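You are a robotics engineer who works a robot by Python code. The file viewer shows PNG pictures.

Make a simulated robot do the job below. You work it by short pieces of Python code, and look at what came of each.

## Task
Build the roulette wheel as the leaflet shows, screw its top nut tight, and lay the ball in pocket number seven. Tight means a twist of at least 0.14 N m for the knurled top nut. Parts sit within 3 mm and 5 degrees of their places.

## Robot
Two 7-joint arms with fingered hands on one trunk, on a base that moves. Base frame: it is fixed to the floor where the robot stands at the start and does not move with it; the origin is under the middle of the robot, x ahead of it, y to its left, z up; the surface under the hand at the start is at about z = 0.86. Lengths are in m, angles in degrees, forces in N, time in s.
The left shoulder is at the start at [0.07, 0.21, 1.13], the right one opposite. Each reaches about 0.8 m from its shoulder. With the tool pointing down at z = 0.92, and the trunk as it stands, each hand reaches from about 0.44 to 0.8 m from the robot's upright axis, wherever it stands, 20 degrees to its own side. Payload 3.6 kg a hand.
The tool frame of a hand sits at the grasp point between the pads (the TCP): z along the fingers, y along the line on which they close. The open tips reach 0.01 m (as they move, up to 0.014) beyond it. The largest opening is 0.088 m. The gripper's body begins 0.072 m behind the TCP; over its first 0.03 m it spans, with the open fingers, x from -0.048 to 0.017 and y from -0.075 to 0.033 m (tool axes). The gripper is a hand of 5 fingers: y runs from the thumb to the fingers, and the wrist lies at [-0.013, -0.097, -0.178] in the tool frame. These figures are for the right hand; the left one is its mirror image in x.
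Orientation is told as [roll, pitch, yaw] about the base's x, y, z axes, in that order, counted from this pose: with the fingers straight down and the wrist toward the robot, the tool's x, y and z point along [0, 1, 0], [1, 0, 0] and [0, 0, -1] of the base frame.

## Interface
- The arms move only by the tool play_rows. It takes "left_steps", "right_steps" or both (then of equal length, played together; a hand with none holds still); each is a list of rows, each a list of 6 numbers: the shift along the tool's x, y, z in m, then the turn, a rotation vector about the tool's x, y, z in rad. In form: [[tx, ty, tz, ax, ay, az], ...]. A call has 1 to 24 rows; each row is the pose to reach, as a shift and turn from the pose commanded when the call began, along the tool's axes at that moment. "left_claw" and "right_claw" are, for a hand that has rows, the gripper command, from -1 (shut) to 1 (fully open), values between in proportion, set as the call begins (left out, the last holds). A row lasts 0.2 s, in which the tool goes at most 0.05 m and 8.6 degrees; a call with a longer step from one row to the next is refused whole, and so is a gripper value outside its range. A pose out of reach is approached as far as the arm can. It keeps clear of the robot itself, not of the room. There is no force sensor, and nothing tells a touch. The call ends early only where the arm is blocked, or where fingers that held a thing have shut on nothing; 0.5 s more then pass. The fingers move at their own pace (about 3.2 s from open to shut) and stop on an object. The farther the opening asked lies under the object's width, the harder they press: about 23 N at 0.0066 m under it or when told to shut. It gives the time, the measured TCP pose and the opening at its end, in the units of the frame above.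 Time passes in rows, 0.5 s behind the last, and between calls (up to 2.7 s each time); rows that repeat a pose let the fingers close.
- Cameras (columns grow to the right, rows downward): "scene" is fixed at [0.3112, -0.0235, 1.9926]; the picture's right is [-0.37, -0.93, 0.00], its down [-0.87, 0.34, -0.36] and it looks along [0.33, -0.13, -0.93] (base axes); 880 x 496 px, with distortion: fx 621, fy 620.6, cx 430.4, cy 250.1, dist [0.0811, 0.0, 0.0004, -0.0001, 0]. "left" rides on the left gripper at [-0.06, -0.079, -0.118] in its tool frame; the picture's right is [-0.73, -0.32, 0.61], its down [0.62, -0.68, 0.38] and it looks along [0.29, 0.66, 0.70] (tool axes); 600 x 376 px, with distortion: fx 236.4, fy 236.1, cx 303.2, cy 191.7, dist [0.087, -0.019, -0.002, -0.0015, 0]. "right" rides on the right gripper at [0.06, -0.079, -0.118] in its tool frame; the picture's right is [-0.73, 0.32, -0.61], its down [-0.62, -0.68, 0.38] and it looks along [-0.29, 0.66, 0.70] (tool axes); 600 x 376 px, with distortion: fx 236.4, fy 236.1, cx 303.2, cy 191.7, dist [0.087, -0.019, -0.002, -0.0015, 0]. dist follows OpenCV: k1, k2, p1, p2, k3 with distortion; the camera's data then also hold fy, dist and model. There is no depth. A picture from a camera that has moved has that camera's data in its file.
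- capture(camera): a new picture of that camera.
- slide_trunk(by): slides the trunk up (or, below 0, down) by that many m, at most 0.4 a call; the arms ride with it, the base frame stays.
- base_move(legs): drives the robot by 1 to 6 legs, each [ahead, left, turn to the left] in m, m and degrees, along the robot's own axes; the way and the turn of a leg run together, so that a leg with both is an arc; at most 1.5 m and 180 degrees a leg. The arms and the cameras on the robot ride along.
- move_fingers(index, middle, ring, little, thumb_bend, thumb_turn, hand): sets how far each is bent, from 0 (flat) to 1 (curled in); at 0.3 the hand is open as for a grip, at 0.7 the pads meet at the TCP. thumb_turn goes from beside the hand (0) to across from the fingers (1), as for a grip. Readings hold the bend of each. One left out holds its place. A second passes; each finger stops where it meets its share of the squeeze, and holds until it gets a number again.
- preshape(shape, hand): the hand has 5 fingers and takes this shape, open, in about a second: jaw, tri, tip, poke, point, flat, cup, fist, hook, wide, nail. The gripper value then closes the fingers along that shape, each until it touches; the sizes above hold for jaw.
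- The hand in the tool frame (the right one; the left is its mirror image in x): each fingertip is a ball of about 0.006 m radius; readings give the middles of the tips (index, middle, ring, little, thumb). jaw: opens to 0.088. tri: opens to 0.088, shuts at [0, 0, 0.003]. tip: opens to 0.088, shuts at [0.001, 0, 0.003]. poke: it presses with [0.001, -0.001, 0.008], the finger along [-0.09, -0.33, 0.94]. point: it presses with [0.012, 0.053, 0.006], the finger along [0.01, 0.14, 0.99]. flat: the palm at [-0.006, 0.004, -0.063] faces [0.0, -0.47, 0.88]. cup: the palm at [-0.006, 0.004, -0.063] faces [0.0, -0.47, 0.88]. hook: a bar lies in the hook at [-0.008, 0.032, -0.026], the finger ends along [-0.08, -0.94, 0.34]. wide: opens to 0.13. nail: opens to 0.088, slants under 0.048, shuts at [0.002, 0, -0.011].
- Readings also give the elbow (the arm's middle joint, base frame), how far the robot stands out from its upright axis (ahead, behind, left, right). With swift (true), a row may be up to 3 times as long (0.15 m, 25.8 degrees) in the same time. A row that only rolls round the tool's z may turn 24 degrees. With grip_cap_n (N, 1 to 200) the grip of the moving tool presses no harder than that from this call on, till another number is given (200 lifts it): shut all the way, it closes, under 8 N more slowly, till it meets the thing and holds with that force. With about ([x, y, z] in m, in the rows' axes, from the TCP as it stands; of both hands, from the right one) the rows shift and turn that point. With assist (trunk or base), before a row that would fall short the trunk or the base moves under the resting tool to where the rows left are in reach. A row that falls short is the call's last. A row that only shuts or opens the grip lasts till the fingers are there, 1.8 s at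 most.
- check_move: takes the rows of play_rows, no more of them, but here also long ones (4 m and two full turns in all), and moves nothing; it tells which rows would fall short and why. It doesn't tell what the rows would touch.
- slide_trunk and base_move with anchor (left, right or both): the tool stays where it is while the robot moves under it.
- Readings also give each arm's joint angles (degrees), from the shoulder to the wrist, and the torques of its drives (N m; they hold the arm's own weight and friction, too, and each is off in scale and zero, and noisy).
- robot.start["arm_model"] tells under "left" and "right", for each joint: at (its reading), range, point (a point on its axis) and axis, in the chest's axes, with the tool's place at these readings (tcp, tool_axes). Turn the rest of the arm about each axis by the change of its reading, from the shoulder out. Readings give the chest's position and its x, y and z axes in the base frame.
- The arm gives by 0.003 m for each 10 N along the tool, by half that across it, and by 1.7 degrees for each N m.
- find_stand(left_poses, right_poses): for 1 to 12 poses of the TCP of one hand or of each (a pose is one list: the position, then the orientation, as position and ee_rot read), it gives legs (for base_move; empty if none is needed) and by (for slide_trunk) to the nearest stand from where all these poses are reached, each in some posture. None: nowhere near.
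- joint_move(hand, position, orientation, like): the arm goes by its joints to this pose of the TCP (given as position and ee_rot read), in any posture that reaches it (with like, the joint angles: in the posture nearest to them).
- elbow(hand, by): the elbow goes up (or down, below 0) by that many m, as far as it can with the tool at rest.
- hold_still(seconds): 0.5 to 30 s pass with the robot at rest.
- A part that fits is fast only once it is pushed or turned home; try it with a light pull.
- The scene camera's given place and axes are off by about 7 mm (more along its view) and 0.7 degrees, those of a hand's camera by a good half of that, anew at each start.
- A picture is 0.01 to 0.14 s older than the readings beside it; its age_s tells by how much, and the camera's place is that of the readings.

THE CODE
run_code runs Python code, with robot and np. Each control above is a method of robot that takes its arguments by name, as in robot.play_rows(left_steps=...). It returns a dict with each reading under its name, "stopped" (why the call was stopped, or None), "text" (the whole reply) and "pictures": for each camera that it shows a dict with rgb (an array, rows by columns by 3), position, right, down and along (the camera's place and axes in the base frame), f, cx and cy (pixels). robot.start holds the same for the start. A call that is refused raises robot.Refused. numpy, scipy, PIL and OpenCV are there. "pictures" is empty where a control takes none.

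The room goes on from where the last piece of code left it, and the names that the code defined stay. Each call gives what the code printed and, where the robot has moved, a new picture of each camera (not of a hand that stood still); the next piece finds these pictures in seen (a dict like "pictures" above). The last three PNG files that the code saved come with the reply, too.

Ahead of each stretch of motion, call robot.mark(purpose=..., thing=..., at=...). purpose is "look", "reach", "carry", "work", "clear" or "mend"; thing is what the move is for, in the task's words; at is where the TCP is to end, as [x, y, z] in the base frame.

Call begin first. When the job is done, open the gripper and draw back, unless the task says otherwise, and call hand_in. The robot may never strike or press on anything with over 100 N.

Request:
begin()

```text
The code runs in /workdir/runs/start0.
clock: 0.0
left_position: [0.5425, 0.1009, 1.1766]
left_ee_rot: [0.0, 0.1, 0.0]
left_finger_gap: 0.0877
left_shape: jaw
left_bend: [0.3, 0.3, 0.3, 0.3, 0.3, 0.97]
left_fingertips: [[-0.0053, 0.0499, 0.0018], [0.0088, 0.0497, 0.0038], [0.0228, 0.0502, 0.0], [0.0356, 0.0479, -0.0156], [0.0004, -0.0498, 0.0009]]
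left_joint angles: [128.3, 33.2, -99.7, 95.3, 90.2, -80.9, 62.0]
left_joint torques: [12.31, -1.81, 4.31, -2.8, -0.54, 0.25, -0.05]
left_elbow: [0.2893, 0.3534, 1.2931]
right_position: [0.471, -0.3354, 1.2057]
right_ee_rot: [0.1, 0.2, 0.0]
right_finger_gap: 0.0878
right_shape: jaw
right_bend: [0.3, 0.3, 0.3, 0.3, 0.3, 0.97]
right_fingertips: [[0.0051, 0.0496, 0.0022], [-0.0088, 0.0498, 0.0036], [-0.0232, 0.0502, 0.0001], [-0.0367, 0.0483, -0.0156], [0.0007, -0.0499, 0.001]]
right_joint angles: [-4.1, 124.6, 27.7, 103.0, 112.3, -67.4, 28.6]
right_joint torques: [6.83, 8.35, 5.09, -3.2, -0.22, 0.44, 0.05]
right_elbow: [0.1094, -0.4527, 1.313]
trunk travel left (down, up): [-0.666, 0.274]
robot x, y, heading: [-0.0004, 0.0016, 0.1]
stands out: [0.607, 0.267, 0.422, 0.533]
chest position: [0.0029, -0.0005, 1.1308]
chest axes: [[1.0, 0.0, -0.0024], [0.0, 1.0, 0.0007], [0.0024, -0.0007, 1.0]]
at 0 s; pictures: scene, right, left
```

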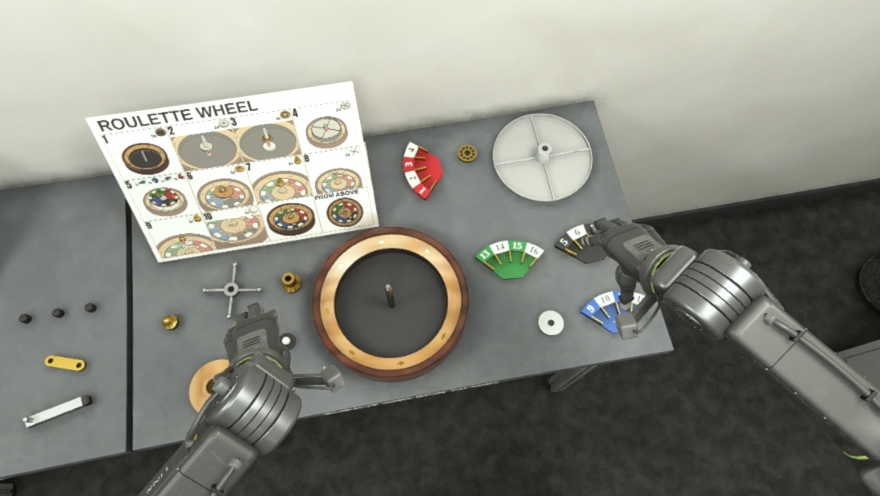

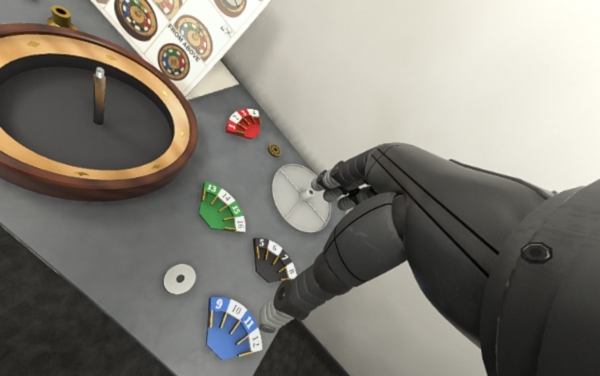

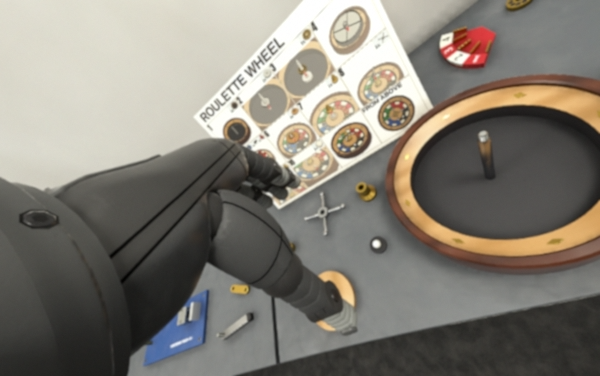

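```python
import cv2, numpy as np
from PIL import Image
P=robot.start['pictures']
for k,v in P.items():
    print(k,{a:b for a,b in v.items() if a!='rgb'})
print(robot.start.keys())
print(robot.start['arm_model'])
def crop(img,x0,y0,x1,y1,s,name):
    im=Image.fromarray(img[y0:y1,x0:x1]).resize((int((x1-x0)*s),int((y1-y0)*s)),Image.LANCZOS); im.save(name)
crop(P['scene']['rgb'],80,70,390,270,5,'a.png')
crop(P['scene']['rgb'],380,90,690,350,4,'b.png')
crop(P['scene']['rgb'],140,220,480,420,4,'c.png')
```

```text
scene {'position': array([ 0.3112, -0.0235,  1.9926]), 'right': array([-0.369 , -0.9294,  0.    ]), 'down': array([-0.8688,  0.345 , -0.3553]), 'along': array([ 0.3302, -0.1311, -0.9348]), 'f': 621.0, 'cx': 430.4, 'cy': 250.1, 'fy': 620.6, 'dist': array([ 0.0811,  0.    ,  0.0004, -0.0001,  0.    ]), 'model': 'radial', 'age_s': 0.051}
right {'position': array([ 0.3929, -0.2759,  1.3234]), 'right': array([ 0.3251, -0.7263,  0.6056]), 'down': array([-0.6808, -0.6242, -0.3832]), 'along': array([ 0.6563, -0.2877, -0.6975]), 'f': 236.4, 'cx': 303.2, 'cy': 191.7, 'fy': 236.1, 'dist': array([ 0.087 , -0.019 , -0.002 , -0.0015,  0.    ]), 'model': 'radial', 'age_s': 0.032}
left {'position': array([0.4633, 0.0394, 1.2942]), 'right': array([-0.3226, -0.7263, -0.607 ]), 'down': array([-0.683 ,  0.6225, -0.3821]), 'along': array([ 0.6554,  0.2913, -0.6968]), 'f': 236.4, 'cx': 303.2, 'cy': 191.7, 'fy': 236.1, 'dist': array([ 0.087 , -0.019 , -0.002 , -0.0015,  0.    ]), 'model': 'radial', 'age_s': 0.027}
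dict_keys(['stopped', 'text', 'clock', 'left_position', 'left_ee_rot', 'left_finger_gap', 'left_shape', 'left_bend', 'left_fingertips', 'left_joint angles', 'left_joint torques', 'left_elbow', 'right_position', 'right_ee_rot', 'right_finger_gap', 'right_shape', 'right_bend', 'right_fingertips', 'right_joint angles', 'right_joint torques', 'right_elbow', 'trunk travel left (down, up)', 'robot x, y, heading', 'stands out', 'chest position', 'chest axes', 'pictures', 'arm_model'])
{'left': {'at': [128.3, 33.16, -99.72, 95.29, 90.19, -80.89, 62.02], 'range': [[-66.0, 170.0], [-23.0, 147.0], [-147.0, 147.0], [2.0, 144.0], [-164.0, 164.0], [-81.0, 81.0], [-172.0, 172.0]], 'point': [[0.0673, 0.1432, 0.0002], [0.0673, 0.2111, 0.0002], [0.1277, 0.2615, 0.048], [0.2838, 0.355, 0.1656], [0.3475, 0.2874, 0.1956], [0.4396, 0.1148, 0.2263], [0.4728, 0.1148, 0.1825]], 'axis': [[0.0, -1.0, 0.0007], [-0.6216, 0.0006, 0.7833], [-0.6557, -0.5474, -0.52], [0.5403, 0.1408, -0.8296], [-0.4646, 0.8719, -0.1547], [-0.7033, -0.4695, -0.5338], [-0.6048, 0.0005, 0.7964]], 'slides': [False, False, False, False, False, False, False], 'tcp': [0.5371, 0.1021, 0.0488], 'tool_axes': [[0.0, 1.0, -0.0006], [1.0, 0.0, 0.0038], [0.0038, -0.0006, -1.0]]}, 'right': {'at': [-4.12, 124.65, 27.68, 103.04, 112.34, -67.39, 28.64], 'range': [[-66.0, 170.0], [-23.0, 147.0], [-147.0, 147.0], [2.0, 144.0], [-164.0, 164.0], [-81.0, 81.0], [-172.0, 172.0]], 'point': [[0.0673, -0.1415, 0.0004], [0.0673, -0.2095, 0.0005], [0.071, -0.2851, 0.0527], [0.1059, -0.454, 0.1839], [0.1948, -0.4343, 0.2192], [0.3686, -0.3466, 0.2555], [0.4019, -0.3466, 0.2116]], 'axis': [[0.0, -1.0, 0.0007], [-0.9976, 0.0001, 0.0696], [0.0395, -0.8222, 0.5678], [-0.4127, 0.504, 0.7587], [0.8776, 0.443, 0.1831], [0.3824, -0.8773, 0.29], [0.6043, 0.0001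, -0.7967]], 'slides': [False, False, False, False, False, False, False], 'tcp': [0.4661, -0.334, 0.0779], 'tool_axes': [[-0.0005, 1.0, -0.0003], [1.0, 0.0005, 0.0032], [0.0032, -0.0003, -1.0]]}}
at 0 s; pictures: a.png, b.png, c.png
```

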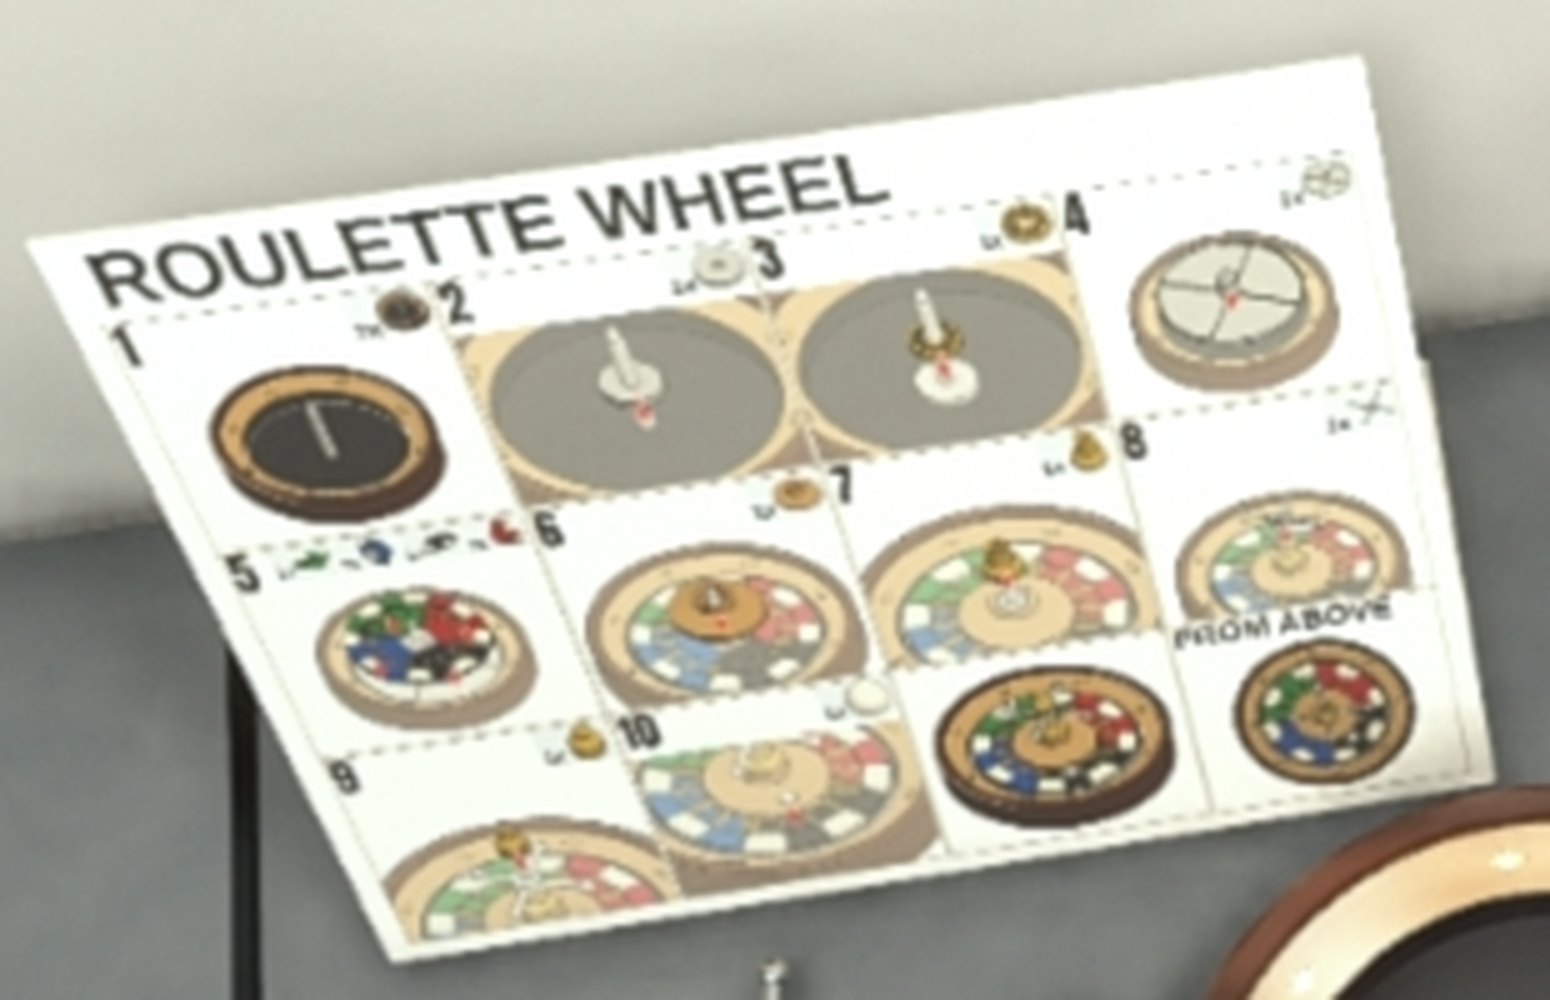

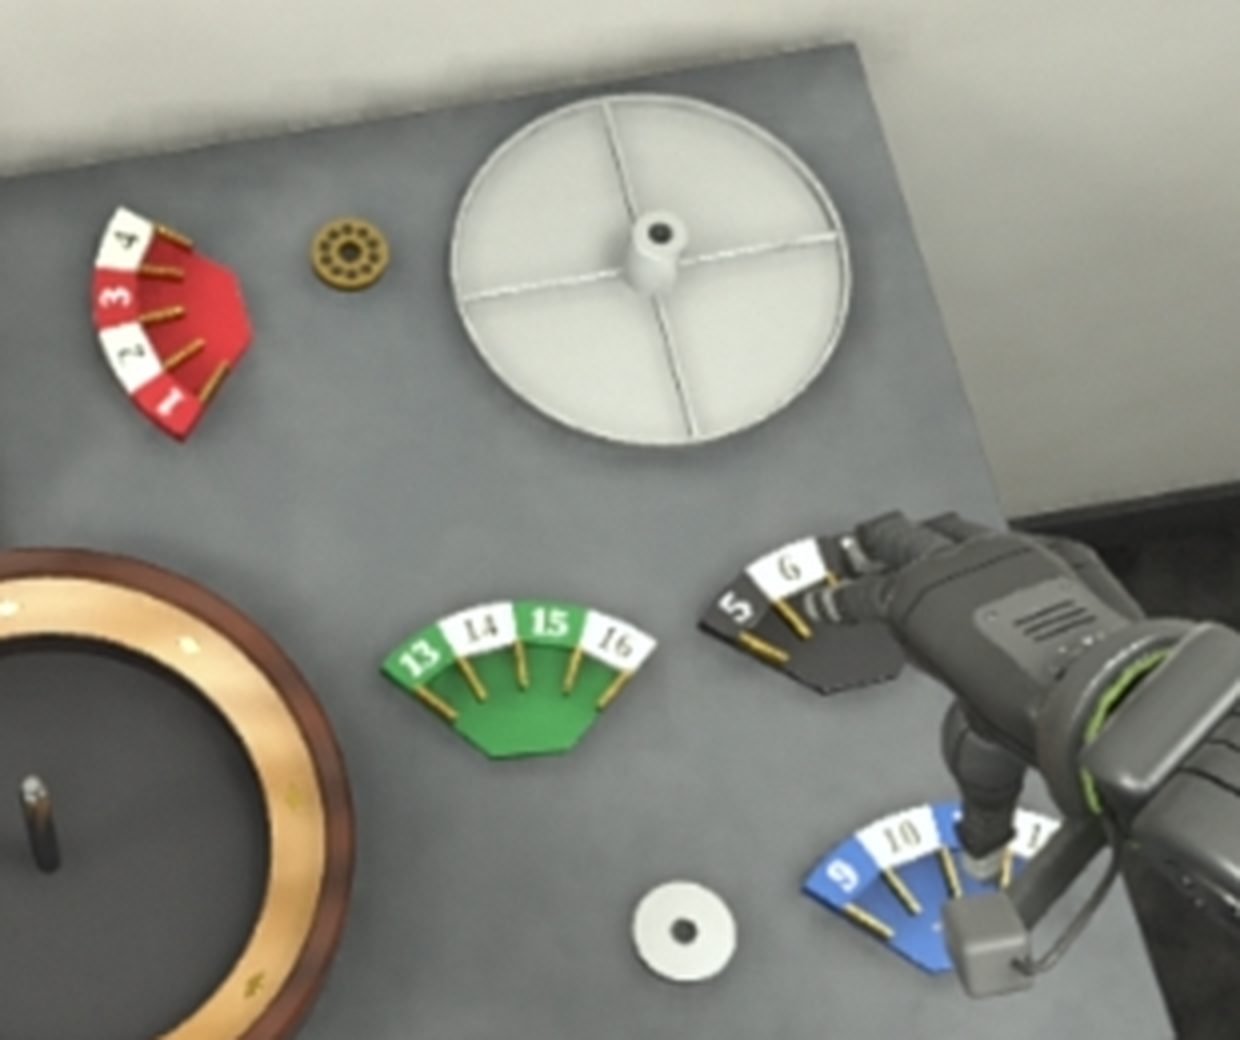

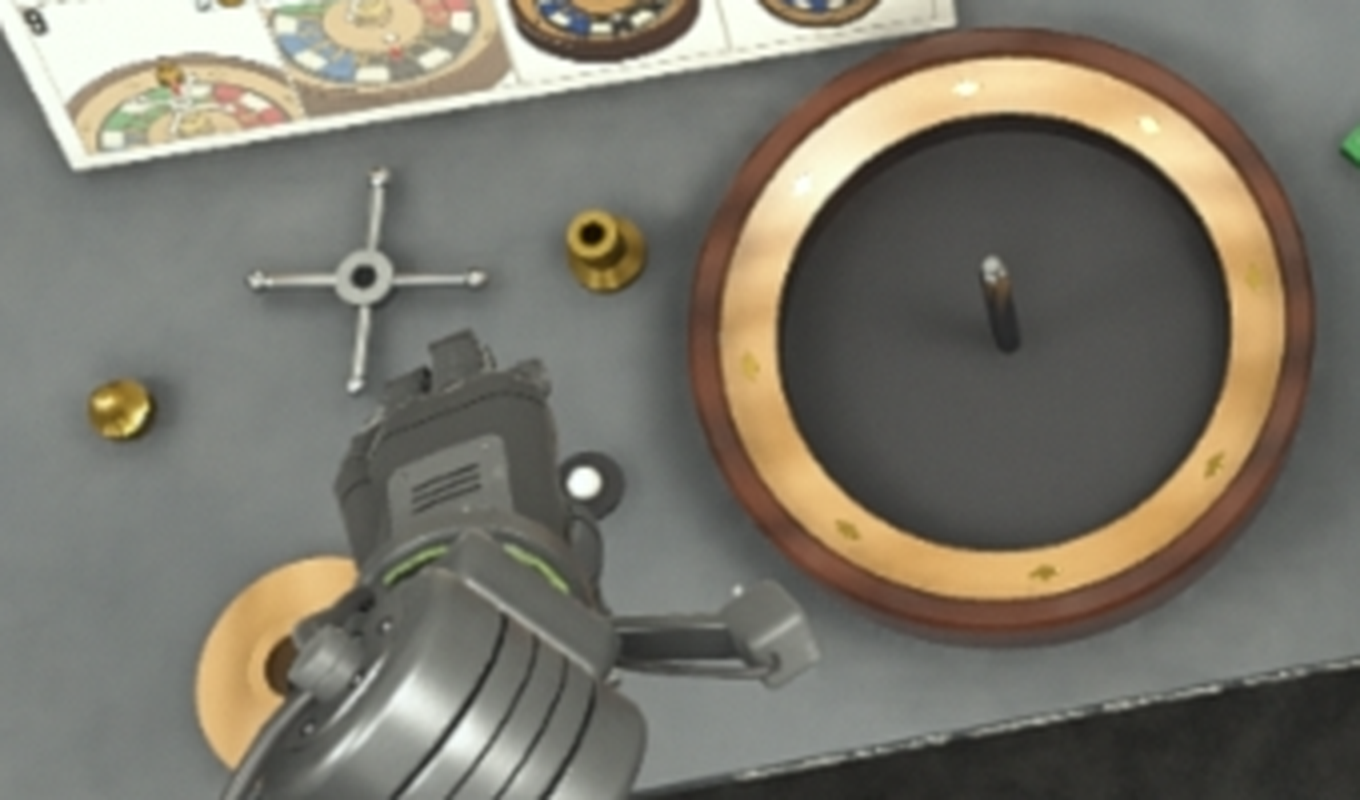

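```python
def avgcap(cam,n=6):
    acc=None
    for i in range(n):
        p=robot.capture(camera=cam)['pictures'][cam]
        a=p['rgb'].astype(np.float32)
        acc=a if acc is None else acc+a
    q=dict(p); q['rgb']=np.clip(acc/n+0.5,0,255).astype(np.uint8); return q
S0=avgcap('scene');L0=avgcap('left');R0=avgcap('right')
print(np.abs(S0['rgb'].astype(int)-P['scene']['rgb']).mean())
crop(L0['rgb'],180,0,450,220,5,'a.png')
crop(L0['rgb'],260,60,600,350,4,'b.png')
crop(R0['rgb'],0,0,350,376,3.5,'c.png')
r=robot.capture(camera='scene');print(r['text'])
```

```text
0.6158365408113392
taken
at 0 s; pictures: a.png, b.png, c.png
```

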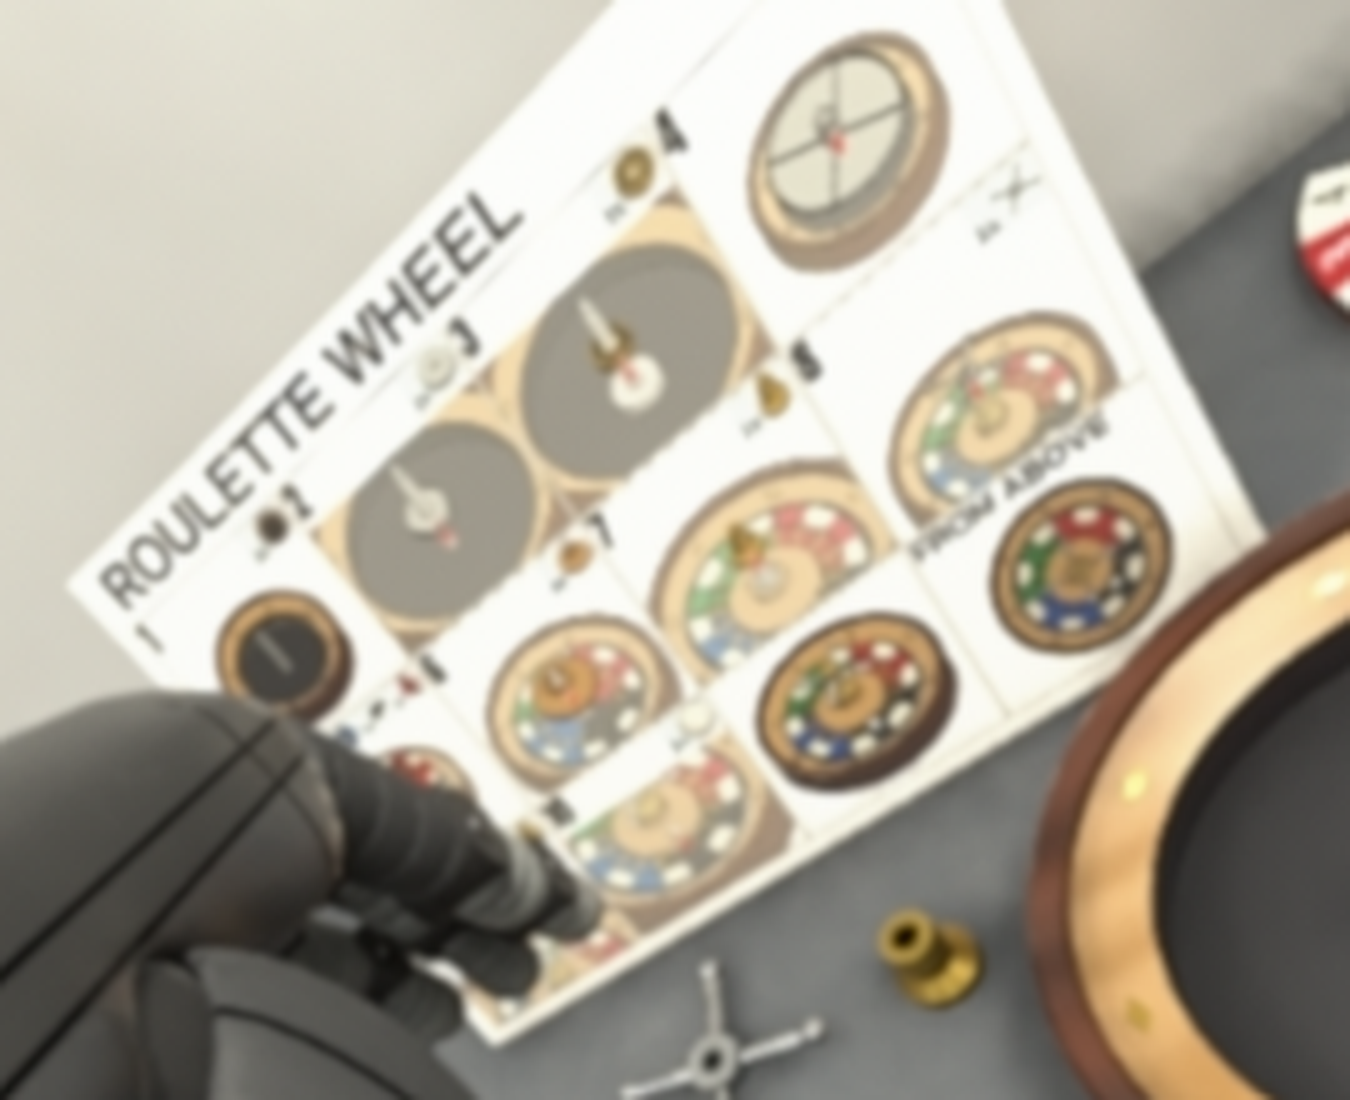

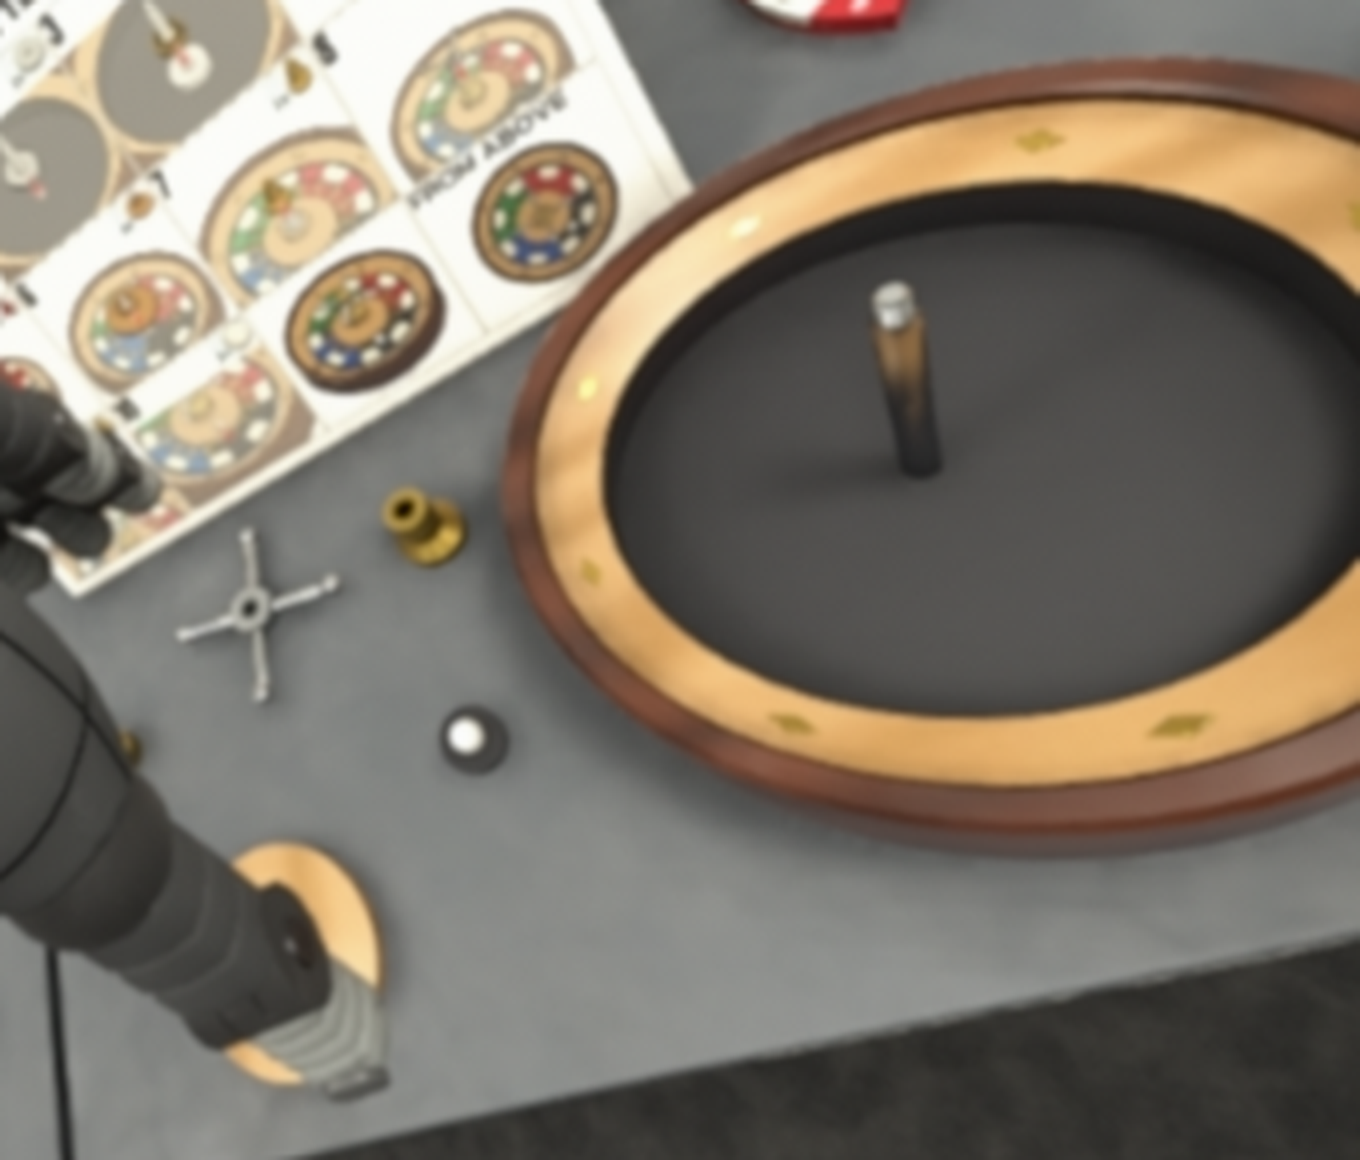

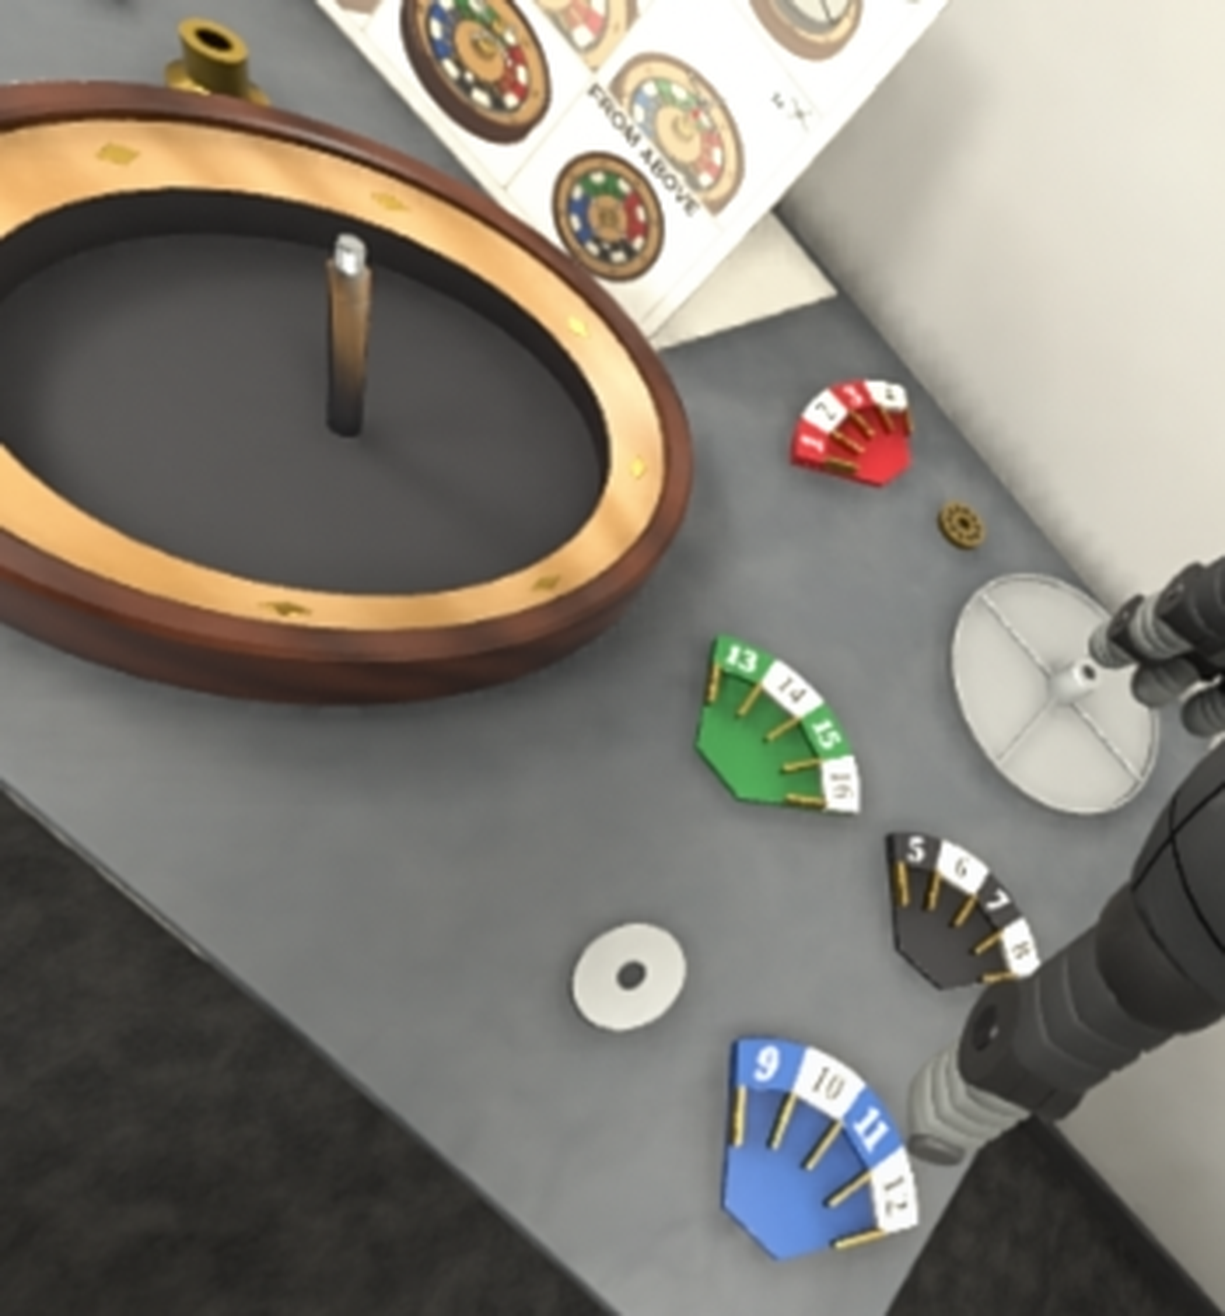

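```python
from scipy.spatial.transform import Rotation as Rot
from scipy.optimize import least_squares
np.set_printoptions(precision=4,suppress=True,linewidth=160)
def Kd(p):
    return np.array([[p['f'],0,p['cx']],[0,p['fy'],p['cy']],[0,0,1]]),np.array(p['dist'],float)
def camR(p):
    M=np.array([p['right'],p['down'],p['along']]).T
    u,s,vt=np.linalg.svd(M); return u@vt
def ray(p,uv):
    K,d=Kd(p)
    n=cv2.undistortPointsIter(np.array(uv,float).reshape(-1,1,2),K,d,None,None,(3,50,1e-9)).reshape(-1,2)
    v=np.c_[n,np.ones(len(n))]@camR(p).T
    v/=np.linalg.norm(v,axis=1)[:,None]
    return v[0] if np.ndim(uv)==1 else v
def onz(p,uv,z):
    v=ray(p,uv); o=np.array(p['position'])
    if v.ndim==1: return o+v*(z-o[2])/v[2]
    return o+v*((z-o[2])/v[:,2])[:,None]
def proj(p,X):
    X=np.array(X,float); one=X.ndim==1
    c=(X.reshape(-1,3)-p['position'])@camR(p)
    K,d=Kd(p)
    uv=cv2.projectPoints(c,np.zeros(3),np.zeros(3),K,d)[0].reshape(-1,2)
    return uv[0] if one else uv
def tri(obs):
    A=np.zeros((3,3));b=np.zeros(3)
    for p,uv in obs:
        v=ray(p,uv);M=np.eye(3)-np.outer(v,v);A+=M;b+=M@p['position']
    X=np.linalg.solve(A,b)
    return X,[np.round(proj(p,X)-uv,1) for p,uv in obs]
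def cp(x0,y0,s,u,v): return (x0+(u+0.5)/s-0.5,y0+(v+0.5)/s-0.5)
sb=lambda u,v:cp(380,90,4,u,v); sc=lambda u,v:cp(140,220,4,u,v); lb=lambda u,v:cp(260,60,4,u,v); rc=lambda u,v:cp(0,0,3.5,u,v); la=lambda u,v:cp(180,0,5,u,v); sa=lambda u,v:cp(80,70,5,u,v)
F={'washer':[(S0,sb(684,931)),(R0,rc(631,975))],
'bearing':[(S0,sb(349,252)),(R0,rc(962,524))],
'hubtop':[(S0,sb(660,233)),(R0,rc(1088,673))],
'spintop':[(S0,sc(992,265)),(R0,rc(350,243)),(L0,lb(892,295))],
'turtop':[(S0,sc(591,234)),(R0,rc(213,40)),(L0,lb(403,509))],
'cross':[(S0,sc(363,277)),(L0,lb(250,608))],
'ball':[(S0,sc(583,482)),(L0,lb(465,735))],
'cr1':[(S0,sc(378,177)),(L0,lb(247,537))],
'cr2':[(S0,sc(477,277)),(L0,lb(331,582))],
'cr3':[(S0,sc(355,384)),(L0,lb(261,694))],
'cr4':[(S0,sc(257,281)),(L0,lb(184,635))],
'd1':[(S0,sc(750,367)),(L0,lb(590,572)),(R0,rc(118,154))],
'd2':[(S0,sc(803,185)),(L0,lb(588,387)),(R0,rc(391,202))],
'd3':[(S0,sc(966,88)),(L0,lb(743,226)),(R0,rc(578,326))],
'd4':[(S0,sc(1149,124)),(L0,lb(1038,140)),(R0,rc(639,467))],
'd5':[(S0,sc(1254,275)),(R0,rc(546,583))],
'd6':[(S0,sc(1214,464)),(R0,rc(289,609))],
'd7':[(S0,sc(1043,573)),(L0,lb(1181,725))],
'd8':[(S0,sc(847,530)),(L0,lb(791,724))],
'leafTL':[(S0,sa(27,240)),(L0,la(66,585))],
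'leafBL':[(S0,sa(392,963)),(L0,la(495,1046))],
}
for k,o in F.items(): print(k,*tri(o))
for n,uv in dict(nut=sc(122,408),cone=sc(310,680),tabR=(674,350),tabRB=(594,100),tabF=(330,413),tabFL=(130,450),tabB=(370,137),red=sb(170,320),green=sb(520,680),black=sb(830,620),blue=sb(940,890)).items(): print(n,onz(S0,uv,0.86))
```

```text
washer [ 0.4915 -0.3323  0.8765] [array([0. , 0.5]), array([ 0.5, -0.4])]
bearing [ 0.8886 -0.335   0.8518] [array([ 0.2, -0.2]), array([-0.2, -0.1])]
hubtop [ 0.8236 -0.4766  0.8839] [array([ 0.2, -0.1]), array([-0.1, -0.1])]
spintop [ 0.6342 -0.0736  0.9872] [array([-0.1, -0.8]), array([-1.8,  0.5]), array([-0.1, -0.6])]
turtop [0.7516 0.0892 0.8864] [array([-0.1, -1.6]), array([-2.5, -0.2]), array([ 0.4, -0.1])]
cross [0.773  0.1949 0.8726] [array([ 0.3, -0.3]), array([-0.1,  0.3])]
ball [0.6403 0.1284 0.8766] [array([ 0.1, -0.1]), array([-0. ,  0.1])]
cr1 [0.8212 0.1774 0.866 ] [array([-0.1,  0.1]), array([ 0.1, -0.1])]
cr2 [0.7536 0.1463 0.8719] [array([ 0.2, -0.1]), array([-0.1,  0.2])]
cr3 [0.7252 0.2125 0.87  ] [array([ 0.1, -0.1]), array([-0. ,  0.1])]
cr4 [0.7907 0.2416 0.8689] [array([ 0.1, -0.2]), array([-0.1,  0.2])]
d1 [0.6588 0.0404 0.8999] [array([-0.4, -1.5]), array([ 0.4, -0.4]), array([-2.9,  0.3])]
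d2 [ 0.7321 -0.0104  0.9006] [array([ 0. , -1.4]), array([ 0.3, -0.1]), array([-1.9,  0. ])]
d3 [ 0.7489 -0.0974  0.9007] [array([ 0.2, -1. ]), array([0.3, 0.2]), array([-0.9, -0.1])]
d4 [ 0.6985 -0.1709  0.9015] [array([ 0.4, -0.3]), array([-0.4, -0.1]), array([-0.6,  0.1])]
d5 [ 0.6108 -0.1873  0.9031] [array([-0.,  0.]), array([ 0., -0.])]
d6 [ 0.5372 -0.1375  0.9041] [array([-0. , -0.7]), array([-1.1,  0.4])]
d7 [ 0.5196 -0.0495  0.9011] [array([-0. , -0.1]), array([0.1, 0.1])]
d8 [0.5712 0.0245 0.8941] [array([-0.2, -0.2]), array([0.3, 0.2])]
leafTL [1.0273 0.2786 1.1254] [array([ 0.3, -0.2]), array([-0.1,  0.2])]
leafBL [0.8787 0.3079 0.864 ] [array([ 0.3, -0.4]), array([-0.1,  0.3])]
nut [0.7572 0.3154 0.86  ]
cone [0.6046 0.2674 0.86  ]
tabR [ 0.3679 -0.5216  0.86  ]
tabRB [ 0.9004 -0.6316  0.86  ]
tabF [0.4911 0.0954 0.86  ]
tabFL [0.5619 0.4259 0.86  ]
tabB [ 0.9929 -0.1584  0.86  ]
red [ 0.8816 -0.2317  0.86  ]
green [ 0.6363 -0.3177  0.86  ]
black [ 0.6093 -0.4703  0.86  ]
blue [ 0.4694 -0.4561  0.86  ]
at 0 s; pictures: none, as the robot has not moved
```

```python
R0T=np.array([[0,1,0],[1,0,0],[0,0,-1.]]).T
def eR(rpy): return Rot.from_euler('xyz',rpy,degrees=True).as_matrix()@R0T
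def Re(R): return Rot.from_matrix(R@R0T.T).as_euler('xyz',degrees=True)
AM=robot.start['arm_model']
def rodr(a,t):
    K=np.array([[0,-a[2],a[1]],[a[2],0,-a[0]],[-a[1],a[0],0]]);return np.eye(3)+np.sin(t)*K+(1-np.cos(t))*K@K
AMn={h:dict(at=np.array(m['at']),rng=np.array(m['range']),pt=np.array(m['point']),ax=np.array(m['axis'])/np.linalg.norm(m['axis'],axis=1)[:,None],tcp=np.array(m['tcp']),R=np.array(m['tool_axes']).T) for h,m in AM.items()}
def fk(h,q,full=False):
    m=AMn[h];R=np.eye(3);t=np.zeros(3);pts=[];axs=[]
    for i in range(7):
        pts.append(R@m['pt'][i]+t);axs.append(R@m['ax'][i])
        Ri=rodr(m['ax'][i],np.radians(q[i]-m['at'][i]));ti=m['pt'][i]-Ri@m['pt'][i]
        t=R@ti+t;R=R@Ri
    p=R@m['tcp']+t;Rt=R@m['R']
    return (p,Rt,np.array(pts),np.array(axs)) if full else (p,Rt)
def ik(h,p,R,q0,marg=3,it=80):
    m=AMn[h];q=np.array(q0,float);lo=m['rng'][:,0]+marg;hi=m['rng'][:,1]-marg
    q=np.clip(q,lo,hi)
    for k in range(it):
        pp,RR,pts,axs=fk(h,q,True)
        e=np.r_[p-pp,0.3*Rot.from_matrix(R@RR.T).as_rotvec()]
        if np.linalg.norm(e)<2e-4: break
        J=np.r_[np.cross(axs,pp-pts).T,0.3*axs.T]
        free=np.ones(7,bool)
        for _ in range(3):
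            Jf=J*free
            dq=np.degrees(Jf.T@np.linalg.solve(Jf@Jf.T+1e-4*np.eye(6),e))
            bad=((q<=lo+1e-6)&(dq<0))|((q>=hi-1e-6)&(dq>0))
            if not bad.any(): break
            free&=~bad
        s=np.abs(dq).max()
        if s>15:dq*=15/s
        q=np.clip(q+dq,lo,hi)
    return q,np.linalg.norm(e)
print(fk('right',robot.start['right_joint angles']))
rp=[[0.495,-0.337,0.865,0,0,0],[0.885,-0.335,0.865,0,0,0],[0.82,-0.476,0.89,0,0,-20],[0.88,-0.23,0.87,0,0,0],[0.47,-0.456,0.87,0,0,-20],[0.634,-0.073,1.0,0,0,20],[0.634,-0.073,0.9,0,0,20]]
lp=[[0.6,0.267,0.87,0,0,0],[0.757,0.315,0.87,0,0,10],[0.634,-0.073,1.0,0,0,-30]]
r=robot.find_stand(right_poses=rp);print(r['text'])
r=robot.find_stand(right_poses=rp,left_poses=lp);print(r['text'])
r=robot.find_stand(left_poses=lp);print(r['text'])
```

```text
(array([ 0.4662, -0.3343,  0.0782]), array([[-0.0005,  1.    ,  0.0043],
       [ 1.    ,  0.0005, -0.0002],
       [-0.0002,  0.0043, -1.    ]]))
legs: [[0.375, -0.075, 0.0]]
by: 0.2
legs: [[0.375, -0.075, 0.0]]
by: 0.2
legs: [[0.15, 0.0, 0.0]]
by: 0.0
at 0 s; pictures: scene
```

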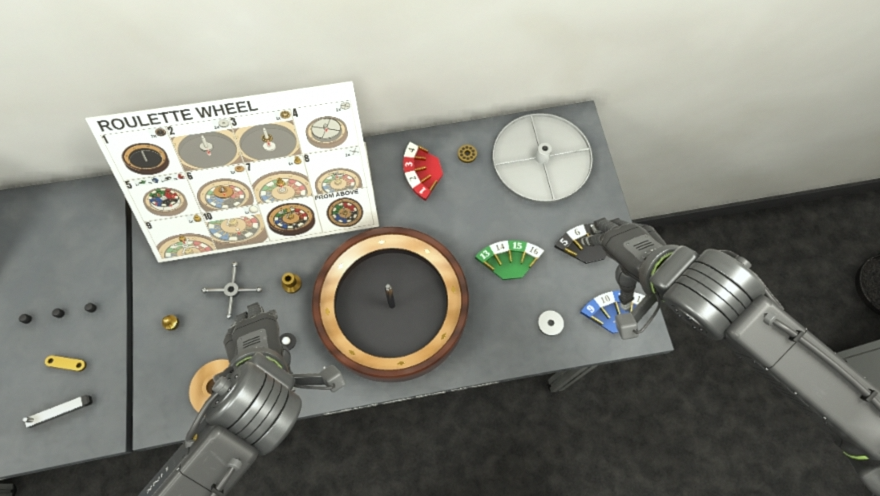

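```python
import time
def Rz(d): return Rot.from_euler('z',d,degrees=True).as_matrix()
rngen=np.random.default_rng(0)
seeds={'right':[np.array(robot.start['right_joint angles']),np.array([40,40,0,60,110,-30,20.]),np.array([60,60,60,60,0,-30,20.]),np.array([60,30,-60,60,100,-30,-40.])],
'left':[np.array(robot.start['left_joint angles']),np.array([40,40,0,60,110,-30,20.]),np.array([60,60,-60,60,0,-30,20.])]}
def reach(h,stand,p,rpy,q0=None):
    x,y,hd,zc=stand
    Rb=Rz(hd);pc=Rb.T@(np.array(p)-[x,y,zc]);Rc=Rb.T@eR(rpy)
    for s in ([q0] if q0 is not None else [])+seeds[h][:2]:
        q,e=ik(h,pc,Rc,s,it=40)
        if e<1e-3: return q
    return None
def yawrange(h,stand,p,rp=(0,0),ys=range(-120,121,15)):
    return ''.join('#' if reach(h,stand,p,[rp[0],rp[1],y]) is not None else ('.' if y else ':') for y in ys)
TR=dict(washer=[0.495,-0.337,0.865],bearing=[0.885,-0.335,0.865],rotor=[0.82,-0.476,0.89],red=[0.88,-0.23,0.87],blue=[0.47,-0.456,0.87],green=[0.636,-0.318,0.87],black=[0.61,-0.47,0.87],sp_hi=[0.634,-0.073,1.03],sp_lo=[0.634,-0.073,0.89])
t=time.time()
for st in [(0,0,0,1.13),(0.18,-0.1,-11,1.13),(0.22,-0.1,-11,1.2)]:
    print(st)
    for k,p in TR.items(): print('%8s'%k,yawrange('right',st,p))
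print(time.time()-t)
```

```text
(0, 0, 0, 1.13)
  washer ..##############.
 bearing ........:........
   rotor ........:........
     red ........:........
    blue ###############..
   green ..############...
   black ..##########.....
   sp_hi .....##########..
   sp_lo ....###########..
(0.18, -0.1, -11, 1.13)
  washer ........:..######
 bearing ......####.......
   rotor ...########......
     red .......###.......
    blue ..#.....:########
   green .################
   black ...#############.
   sp_hi .....############
   sp_lo .....############
(0.22, -0.1, -11, 1.2)
  washer ........:..######
 bearing .....######......
   rotor ..##########.....
     red .....#######.....
    blue ........:########
   green ..###############
   black ..###############
   sp_hi .....############
   sp_lo .......##########
7.066659212112427
at 0 s; pictures: none, as the robot has not moved
```

```python
from scipy.ndimage import map_coordinates, gaussian_filter
S0['cam']='scene';L0['cam']='left';R0['cam']='right'
CAL={'scene':np.zeros(6),'left':np.zeros(6),'right':np.zeros(6)}
def cal(p,c=None):
    c=CAL[p['cam']] if c is None else c
    R=camR(p);q=dict(p);q['position']=np.array(p['position'])+R@c[:3]
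    R2=R@Rot.from_rotvec(c[3:]).as_matrix()
    if 'own' in p:
        q['position']=q['position']+p['own'][:3];R2=Rot.from_rotvec(p['own'][3:]).as_matrix()@R2
    q['right'],q['down'],q['along']=R2.T;return q
def circ(c,r,n=72,a0=0,a1=360):
    a=np.radians(np.linspace(a0,a1,n,endpoint=(a1-a0)<360));return np.array(c)+r*np.c_[np.cos(a),np.sin(a),0*a]
def chan(p,w=(1/3,1/3,1/3)): return p['rgb'].astype(float)@np.array(w)
def edges_circ(p,c,r,sign,n=72,w=3.0,thr=8,a0=0,a1=360,wt=(1/3,1/3,1/3)):
    q=cal(p);g=chan(p,wt)
    u=proj(q,circ(c,r,n,a0,a1));u2=proj(q,circ(c,r,n,a0+0.5,a1+0.5));uo=proj(q,circ(c,r*1.01,n,a0,a1))
    t=u2-u;t/=np.linalg.norm(t,axis=1)[:,None];nn=np.c_[t[:,1],-t[:,0]];nn*=np.sign(((uo-u)*nn).sum(1))[:,None]
    s=np.arange(-w,w+.01,0.1);out=[]
    H,W=g.shape
    depth=(circ(c,r,n,a0,a1)-q['position']);ca=depth@q['along']/np.linalg.norm(depth,axis=1)
    for a,b,k in zip(u,nn,ca):
        if k<0.5 or not(w+2<a[0]<W-w-3 and w+2<a[1]<H-w-3): continue
        pts=a+s[:,None]*b
        f=lambda d:map_coordinates(g,[(pts+d*b)[:,1],(pts+d*b)[:,0]],order=1)
        d=gaussian_filter((f(.75)-f(-.75))/1.5,4,mode='nearest');d=d*sign if sign else np.abs(d)
        i=d.argmax()
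        if d[i]>thr and 0<i<len(s)-1: out.append(pts[i])
    return np.array(out).reshape(-1,2)
def show(p,box,s,name,curves=(),pts=(),uvs=(),gamma=1):
    x0,y0,x1,y1=[int(v) for v in box];H,W=p['rgb'].shape[:2];x0=max(x0,0);y0=max(y0,0);x1=min(x1,W);y1=min(y1,H)
    im=np.array(Image.fromarray(p['rgb'][y0:y1,x0:x1]).resize((int((x1-x0)*s),int((y1-y0)*s)),Image.BICUBIC))
    if gamma!=1: im=(255*(im/255.)**gamma).astype(np.uint8)
    q=cal(p);T=lambda uv:(np.array(uv)-[x0,y0]+.5)*s-.5
    cols=[(255,0,0),(0,255,0),(0,120,255),(255,0,255),(0,255,255),(255,255,0)]
    for i,c in enumerate(curves):
        cv2.polylines(im,[np.round(np.clip(T(proj(q,c)),-1e4,1e4)*16).astype(np.int32)],True,cols[i%6],1,cv2.LINE_AA,4)
    for X in pts: cv2.drawMarker(im,tuple(int(round(v)) for v in T(proj(q,X))),(255,0,255),cv2.MARKER_CROSS,10,1)
    for uv in uvs: cv2.circle(im,tuple(int(round(v)) for v in T(uv)),1,(0,255,255),-1)
    if name: Image.fromarray(im).save(name)
    return im
OBS={k:list(v) for k,v in F.items() if k not in('washer','spintop')}   # point features
CIR={}  # name -> dict(par=[x,y,z,r], obs=[(pic,pts)])
PT={k:tri(v)[0] for k,v in OBS.items()}
ZPRI={}
def circ_res(q,pts,par):
    X=onz(q,pts,par[2]);d=X[:,:2]-par[:2];rr=np.linalg.norm(d,axis=1);u=d/rr[:,None]
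    Y=np.c_[par[:2]+u*par[3],np.full(len(u),par[2])];Tn=np.c_[-u[:,1],u[:,0],0*rr]
    a=proj(q,Y);t=proj(q,Y+1e-4*Tn)-a;t/=np.linalg.norm(t,axis=1)[:,None]
    e=pts-a;return e[:,0]*t[:,1]-e[:,1]*t[:,0]
EXTRA=[]
def bundle(verbose=True):
    cams=['scene','left','right'];pk=list(OBS);ck=list(CIR)
    pics={}
    for k in pk:
        for p,_ in OBS[k]: pics[id(p)]=p
    for k in ck:
        for p,_ in CIR[k]['obs']: pics[id(p)]=p
    hp=[p for p in pics.values() if p['cam']!='scene']
    for k in pk:
        if k not in PT: PT[k]=tri([(cal(p),uv) for p,uv in OBS[k]])[0]
    x0=np.concatenate([CAL[c] for c in cams]+[p.get('own',np.zeros(6)) for p in hp]+[PT[k] for k in pk]+[CIR[k]['par'] for k in ck])
    def unpack(x):
        for i,c in enumerate(cams): CAL[c]=x[6*i:6*i+6].copy()
        o=18
        for p in hp: p['own']=x[o:o+6].copy();o+=6
        for k in pk: PT[k]=x[o:o+3].copy();o+=3
        for k in ck: CIR[k]['par']=x[o:o+4].copy();o+=4
    def res(x,pr=False):
        unpack(x);Q={i:cal(p) for i,p in pics.items()};r=[]
        r.append(CAL['scene']/np.r_[.004,.004,.008,[np.radians(.45)]*3])
        for c in cams[1:]: r.append(CAL[c]/np.r_[.0023,.0023,.004,[np.radians(.27)]*3])
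        for p in hp: r.append(p['own']/np.r_[[.0004]*3,[np.radians(.08)]*3])
        for k in pk:
            e=[(proj(Q[id(p)],PT[k])-uv) for p,uv in OBS[k]];r+= [a/0.35 for a in e]
            if k in ZPRI: r.append([(PT[k][2]-ZPRI[k][0])/ZPRI[k][1]])
            if pr: print(k,PT[k],np.round(np.linalg.norm(e,axis=1),1))
        for k in ck:
            e=[circ_res(Q[id(p)],pts,CIR[k]['par']) for p,pts in CIR[k]['obs']]
            r+=[a/0.3*min(1,np.sqrt(12/len(a))) for a in e]
            if k in ZPRI: r.append([(CIR[k]['par'][2]-ZPRI[k][0])/ZPRI[k][1]])
            if pr: print(k,CIR[k]['par'],[(len(a),round(float(np.sqrt((a**2).mean())),2)) for a in e])
        for f in EXTRA: r.append(f())
        return np.concatenate(r)
    s=least_squares(res,x0,loss='soft_l1',f_scale=2,x_scale=0.002,max_nfev=15)
    res(s.x,verbose)
    C=np.linalg.pinv(s.jac.T@s.jac);sd=np.sqrt(np.diag(C))
    for i,c in enumerate(cams): print(c,CAL[c][:3]*1000,np.degrees(CAL[c][3:]),'sd',np.round(sd[6*i:6*i+3]*1000,1))
bundle()
par=np.array([0.635,-0.0735,0.897,0.100])
obs=[(p,edges_circ(p,par[:3],par[3],1,w=6,thr=15)) for p in (S0,L0,R0)]
CIR['track_in']=dict(par=par,obs=obs)
bundle()
par=CIR['track_in']['par']
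show(S0,(300,220,480,390),6,'a.png',[circ(par[:3],par[3])],uvs=obs[0][1])
show(R0,(0,0,220,220),5,'b.png',[circ(par[:3],par[3])],uvs=obs[2][1])
```

```text
bearing [ 0.8845 -0.3324  0.8571] [0.1 0.2]
hubtop [ 0.8175 -0.4716  0.8921] [0.  0.1]
turtop [0.75   0.0903 0.8888] [0.1 0.1 0.2]
cross [0.7801 0.1976 0.8636] [0.1 0.2]
ball [0.6477 0.132  0.8613] [0.1 0.1]
cr1 [0.8284 0.1793 0.8576] [0.2 0.3]
cr2 [0.7604 0.1487 0.8624] [0.2 0.2]
cr3 [0.7322 0.2158 0.8604] [0.1 0.1]
cr4 [0.798  0.2445 0.8604] [0.  0.1]
d1 [0.6582 0.042  0.9014] [0.3 0.2 0.1]
d2 [ 0.7311 -0.0087  0.9022] [0.2 0.  0.2]
d3 [ 0.748  -0.0954  0.9016] [0.1 0.1 0. ]
d4 [ 0.698  -0.1689  0.9013] [0.3 0.3 0.2]
d5 [ 0.611  -0.1851  0.9009] [0.5 0.4]
d6 [ 0.5375 -0.135   0.9005] [0. 0.]
d7 [ 0.5204 -0.047   0.9046] [0.1 0.1]
d8 [0.5714 0.026  0.8996] [0.1 0.1]
leafTL [1.0343 0.2788 1.1215] [0.1 0.2]
leafBL [0.8867 0.3109 0.8563] [0. 0.]
scene [-0.3281  1.0169  1.6338] [ 0.0394 -0.0525  0.4633] sd [3.5 3.4 6.3]
left [ 0.0882 -0.3195  3.3176] [0.0015 0.0445 0.1783] sd [2.  2.  3.4]
right [ 0.4939  0.2477 -3.1681] [ 0.1953 -0.0918 -0.2884] sd [2.1 2.1 3.1]
bearing [ 0.8834 -0.3325  0.8585] [0.1 0.2]
hubtop [ 0.8165 -0.4714  0.8936] [0. 0.]
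turtop [0.7498 0.0894 0.8887] [0.2 0.1 0.3]
cross [0.7789 0.1964 0.865 ] [0.1 0.2]
ball [0.6463 0.1307 0.8643] [0.1 0.1]
cr1 [0.8272 0.1781 0.8589] [0.2 0.3]
cr2 [0.7592 0.1475 0.864 ] [0.1 0.2]
cr3 [0.731  0.2144 0.862 ] [0.1 0.1]
cr4 [0.7969 0.2432 0.8616] [0. 0.]
d1 [0.6581 0.0412 0.9011] [0.5 0.3 0.2]
d2 [ 0.7308 -0.0096  0.9023] [0.4 0.1 0.2]
d3 [ 0.7476 -0.0962  0.9022] [0.2 0.2 0.1]
d4 [ 0.6975 -0.1696  0.9022] [0.3 0.3 0.2]
d5 [ 0.6106 -0.1858  0.9019] [0.4 0.3]
d6 [ 0.5374 -0.1359  0.901 ] [0.1 0.1]
d7 [ 0.5202 -0.0479  0.904 ] [0.1 0.1]
d8 [0.5718 0.0253 0.8971] [0. 0.]
leafTL [1.0331 0.2778 1.1218] [0.2 0.3]
leafBL [0.8856 0.3096 0.857 ] [0.  0.1]
track_in [ 0.6338 -0.0722  0.8962  0.1039] [(72, 0.1), (61, 0.1), (61, 0.12)]
scene [0.3533 0.6489 2.3932] [ 0.0197 -0.0457  0.4319] sd [3.3 3.3 5.8]
left [-0.344  -0.3213  2.8403] [0.0327 0.1378 0.1344] sd [2.  1.9 3.3]
right [ 0.2675  0.4551 -2.5319] [ 0.2256 -0.0446 -0.3299] sd [2. 2. 3.]
at 0 s; pictures: a.png, b.png
```

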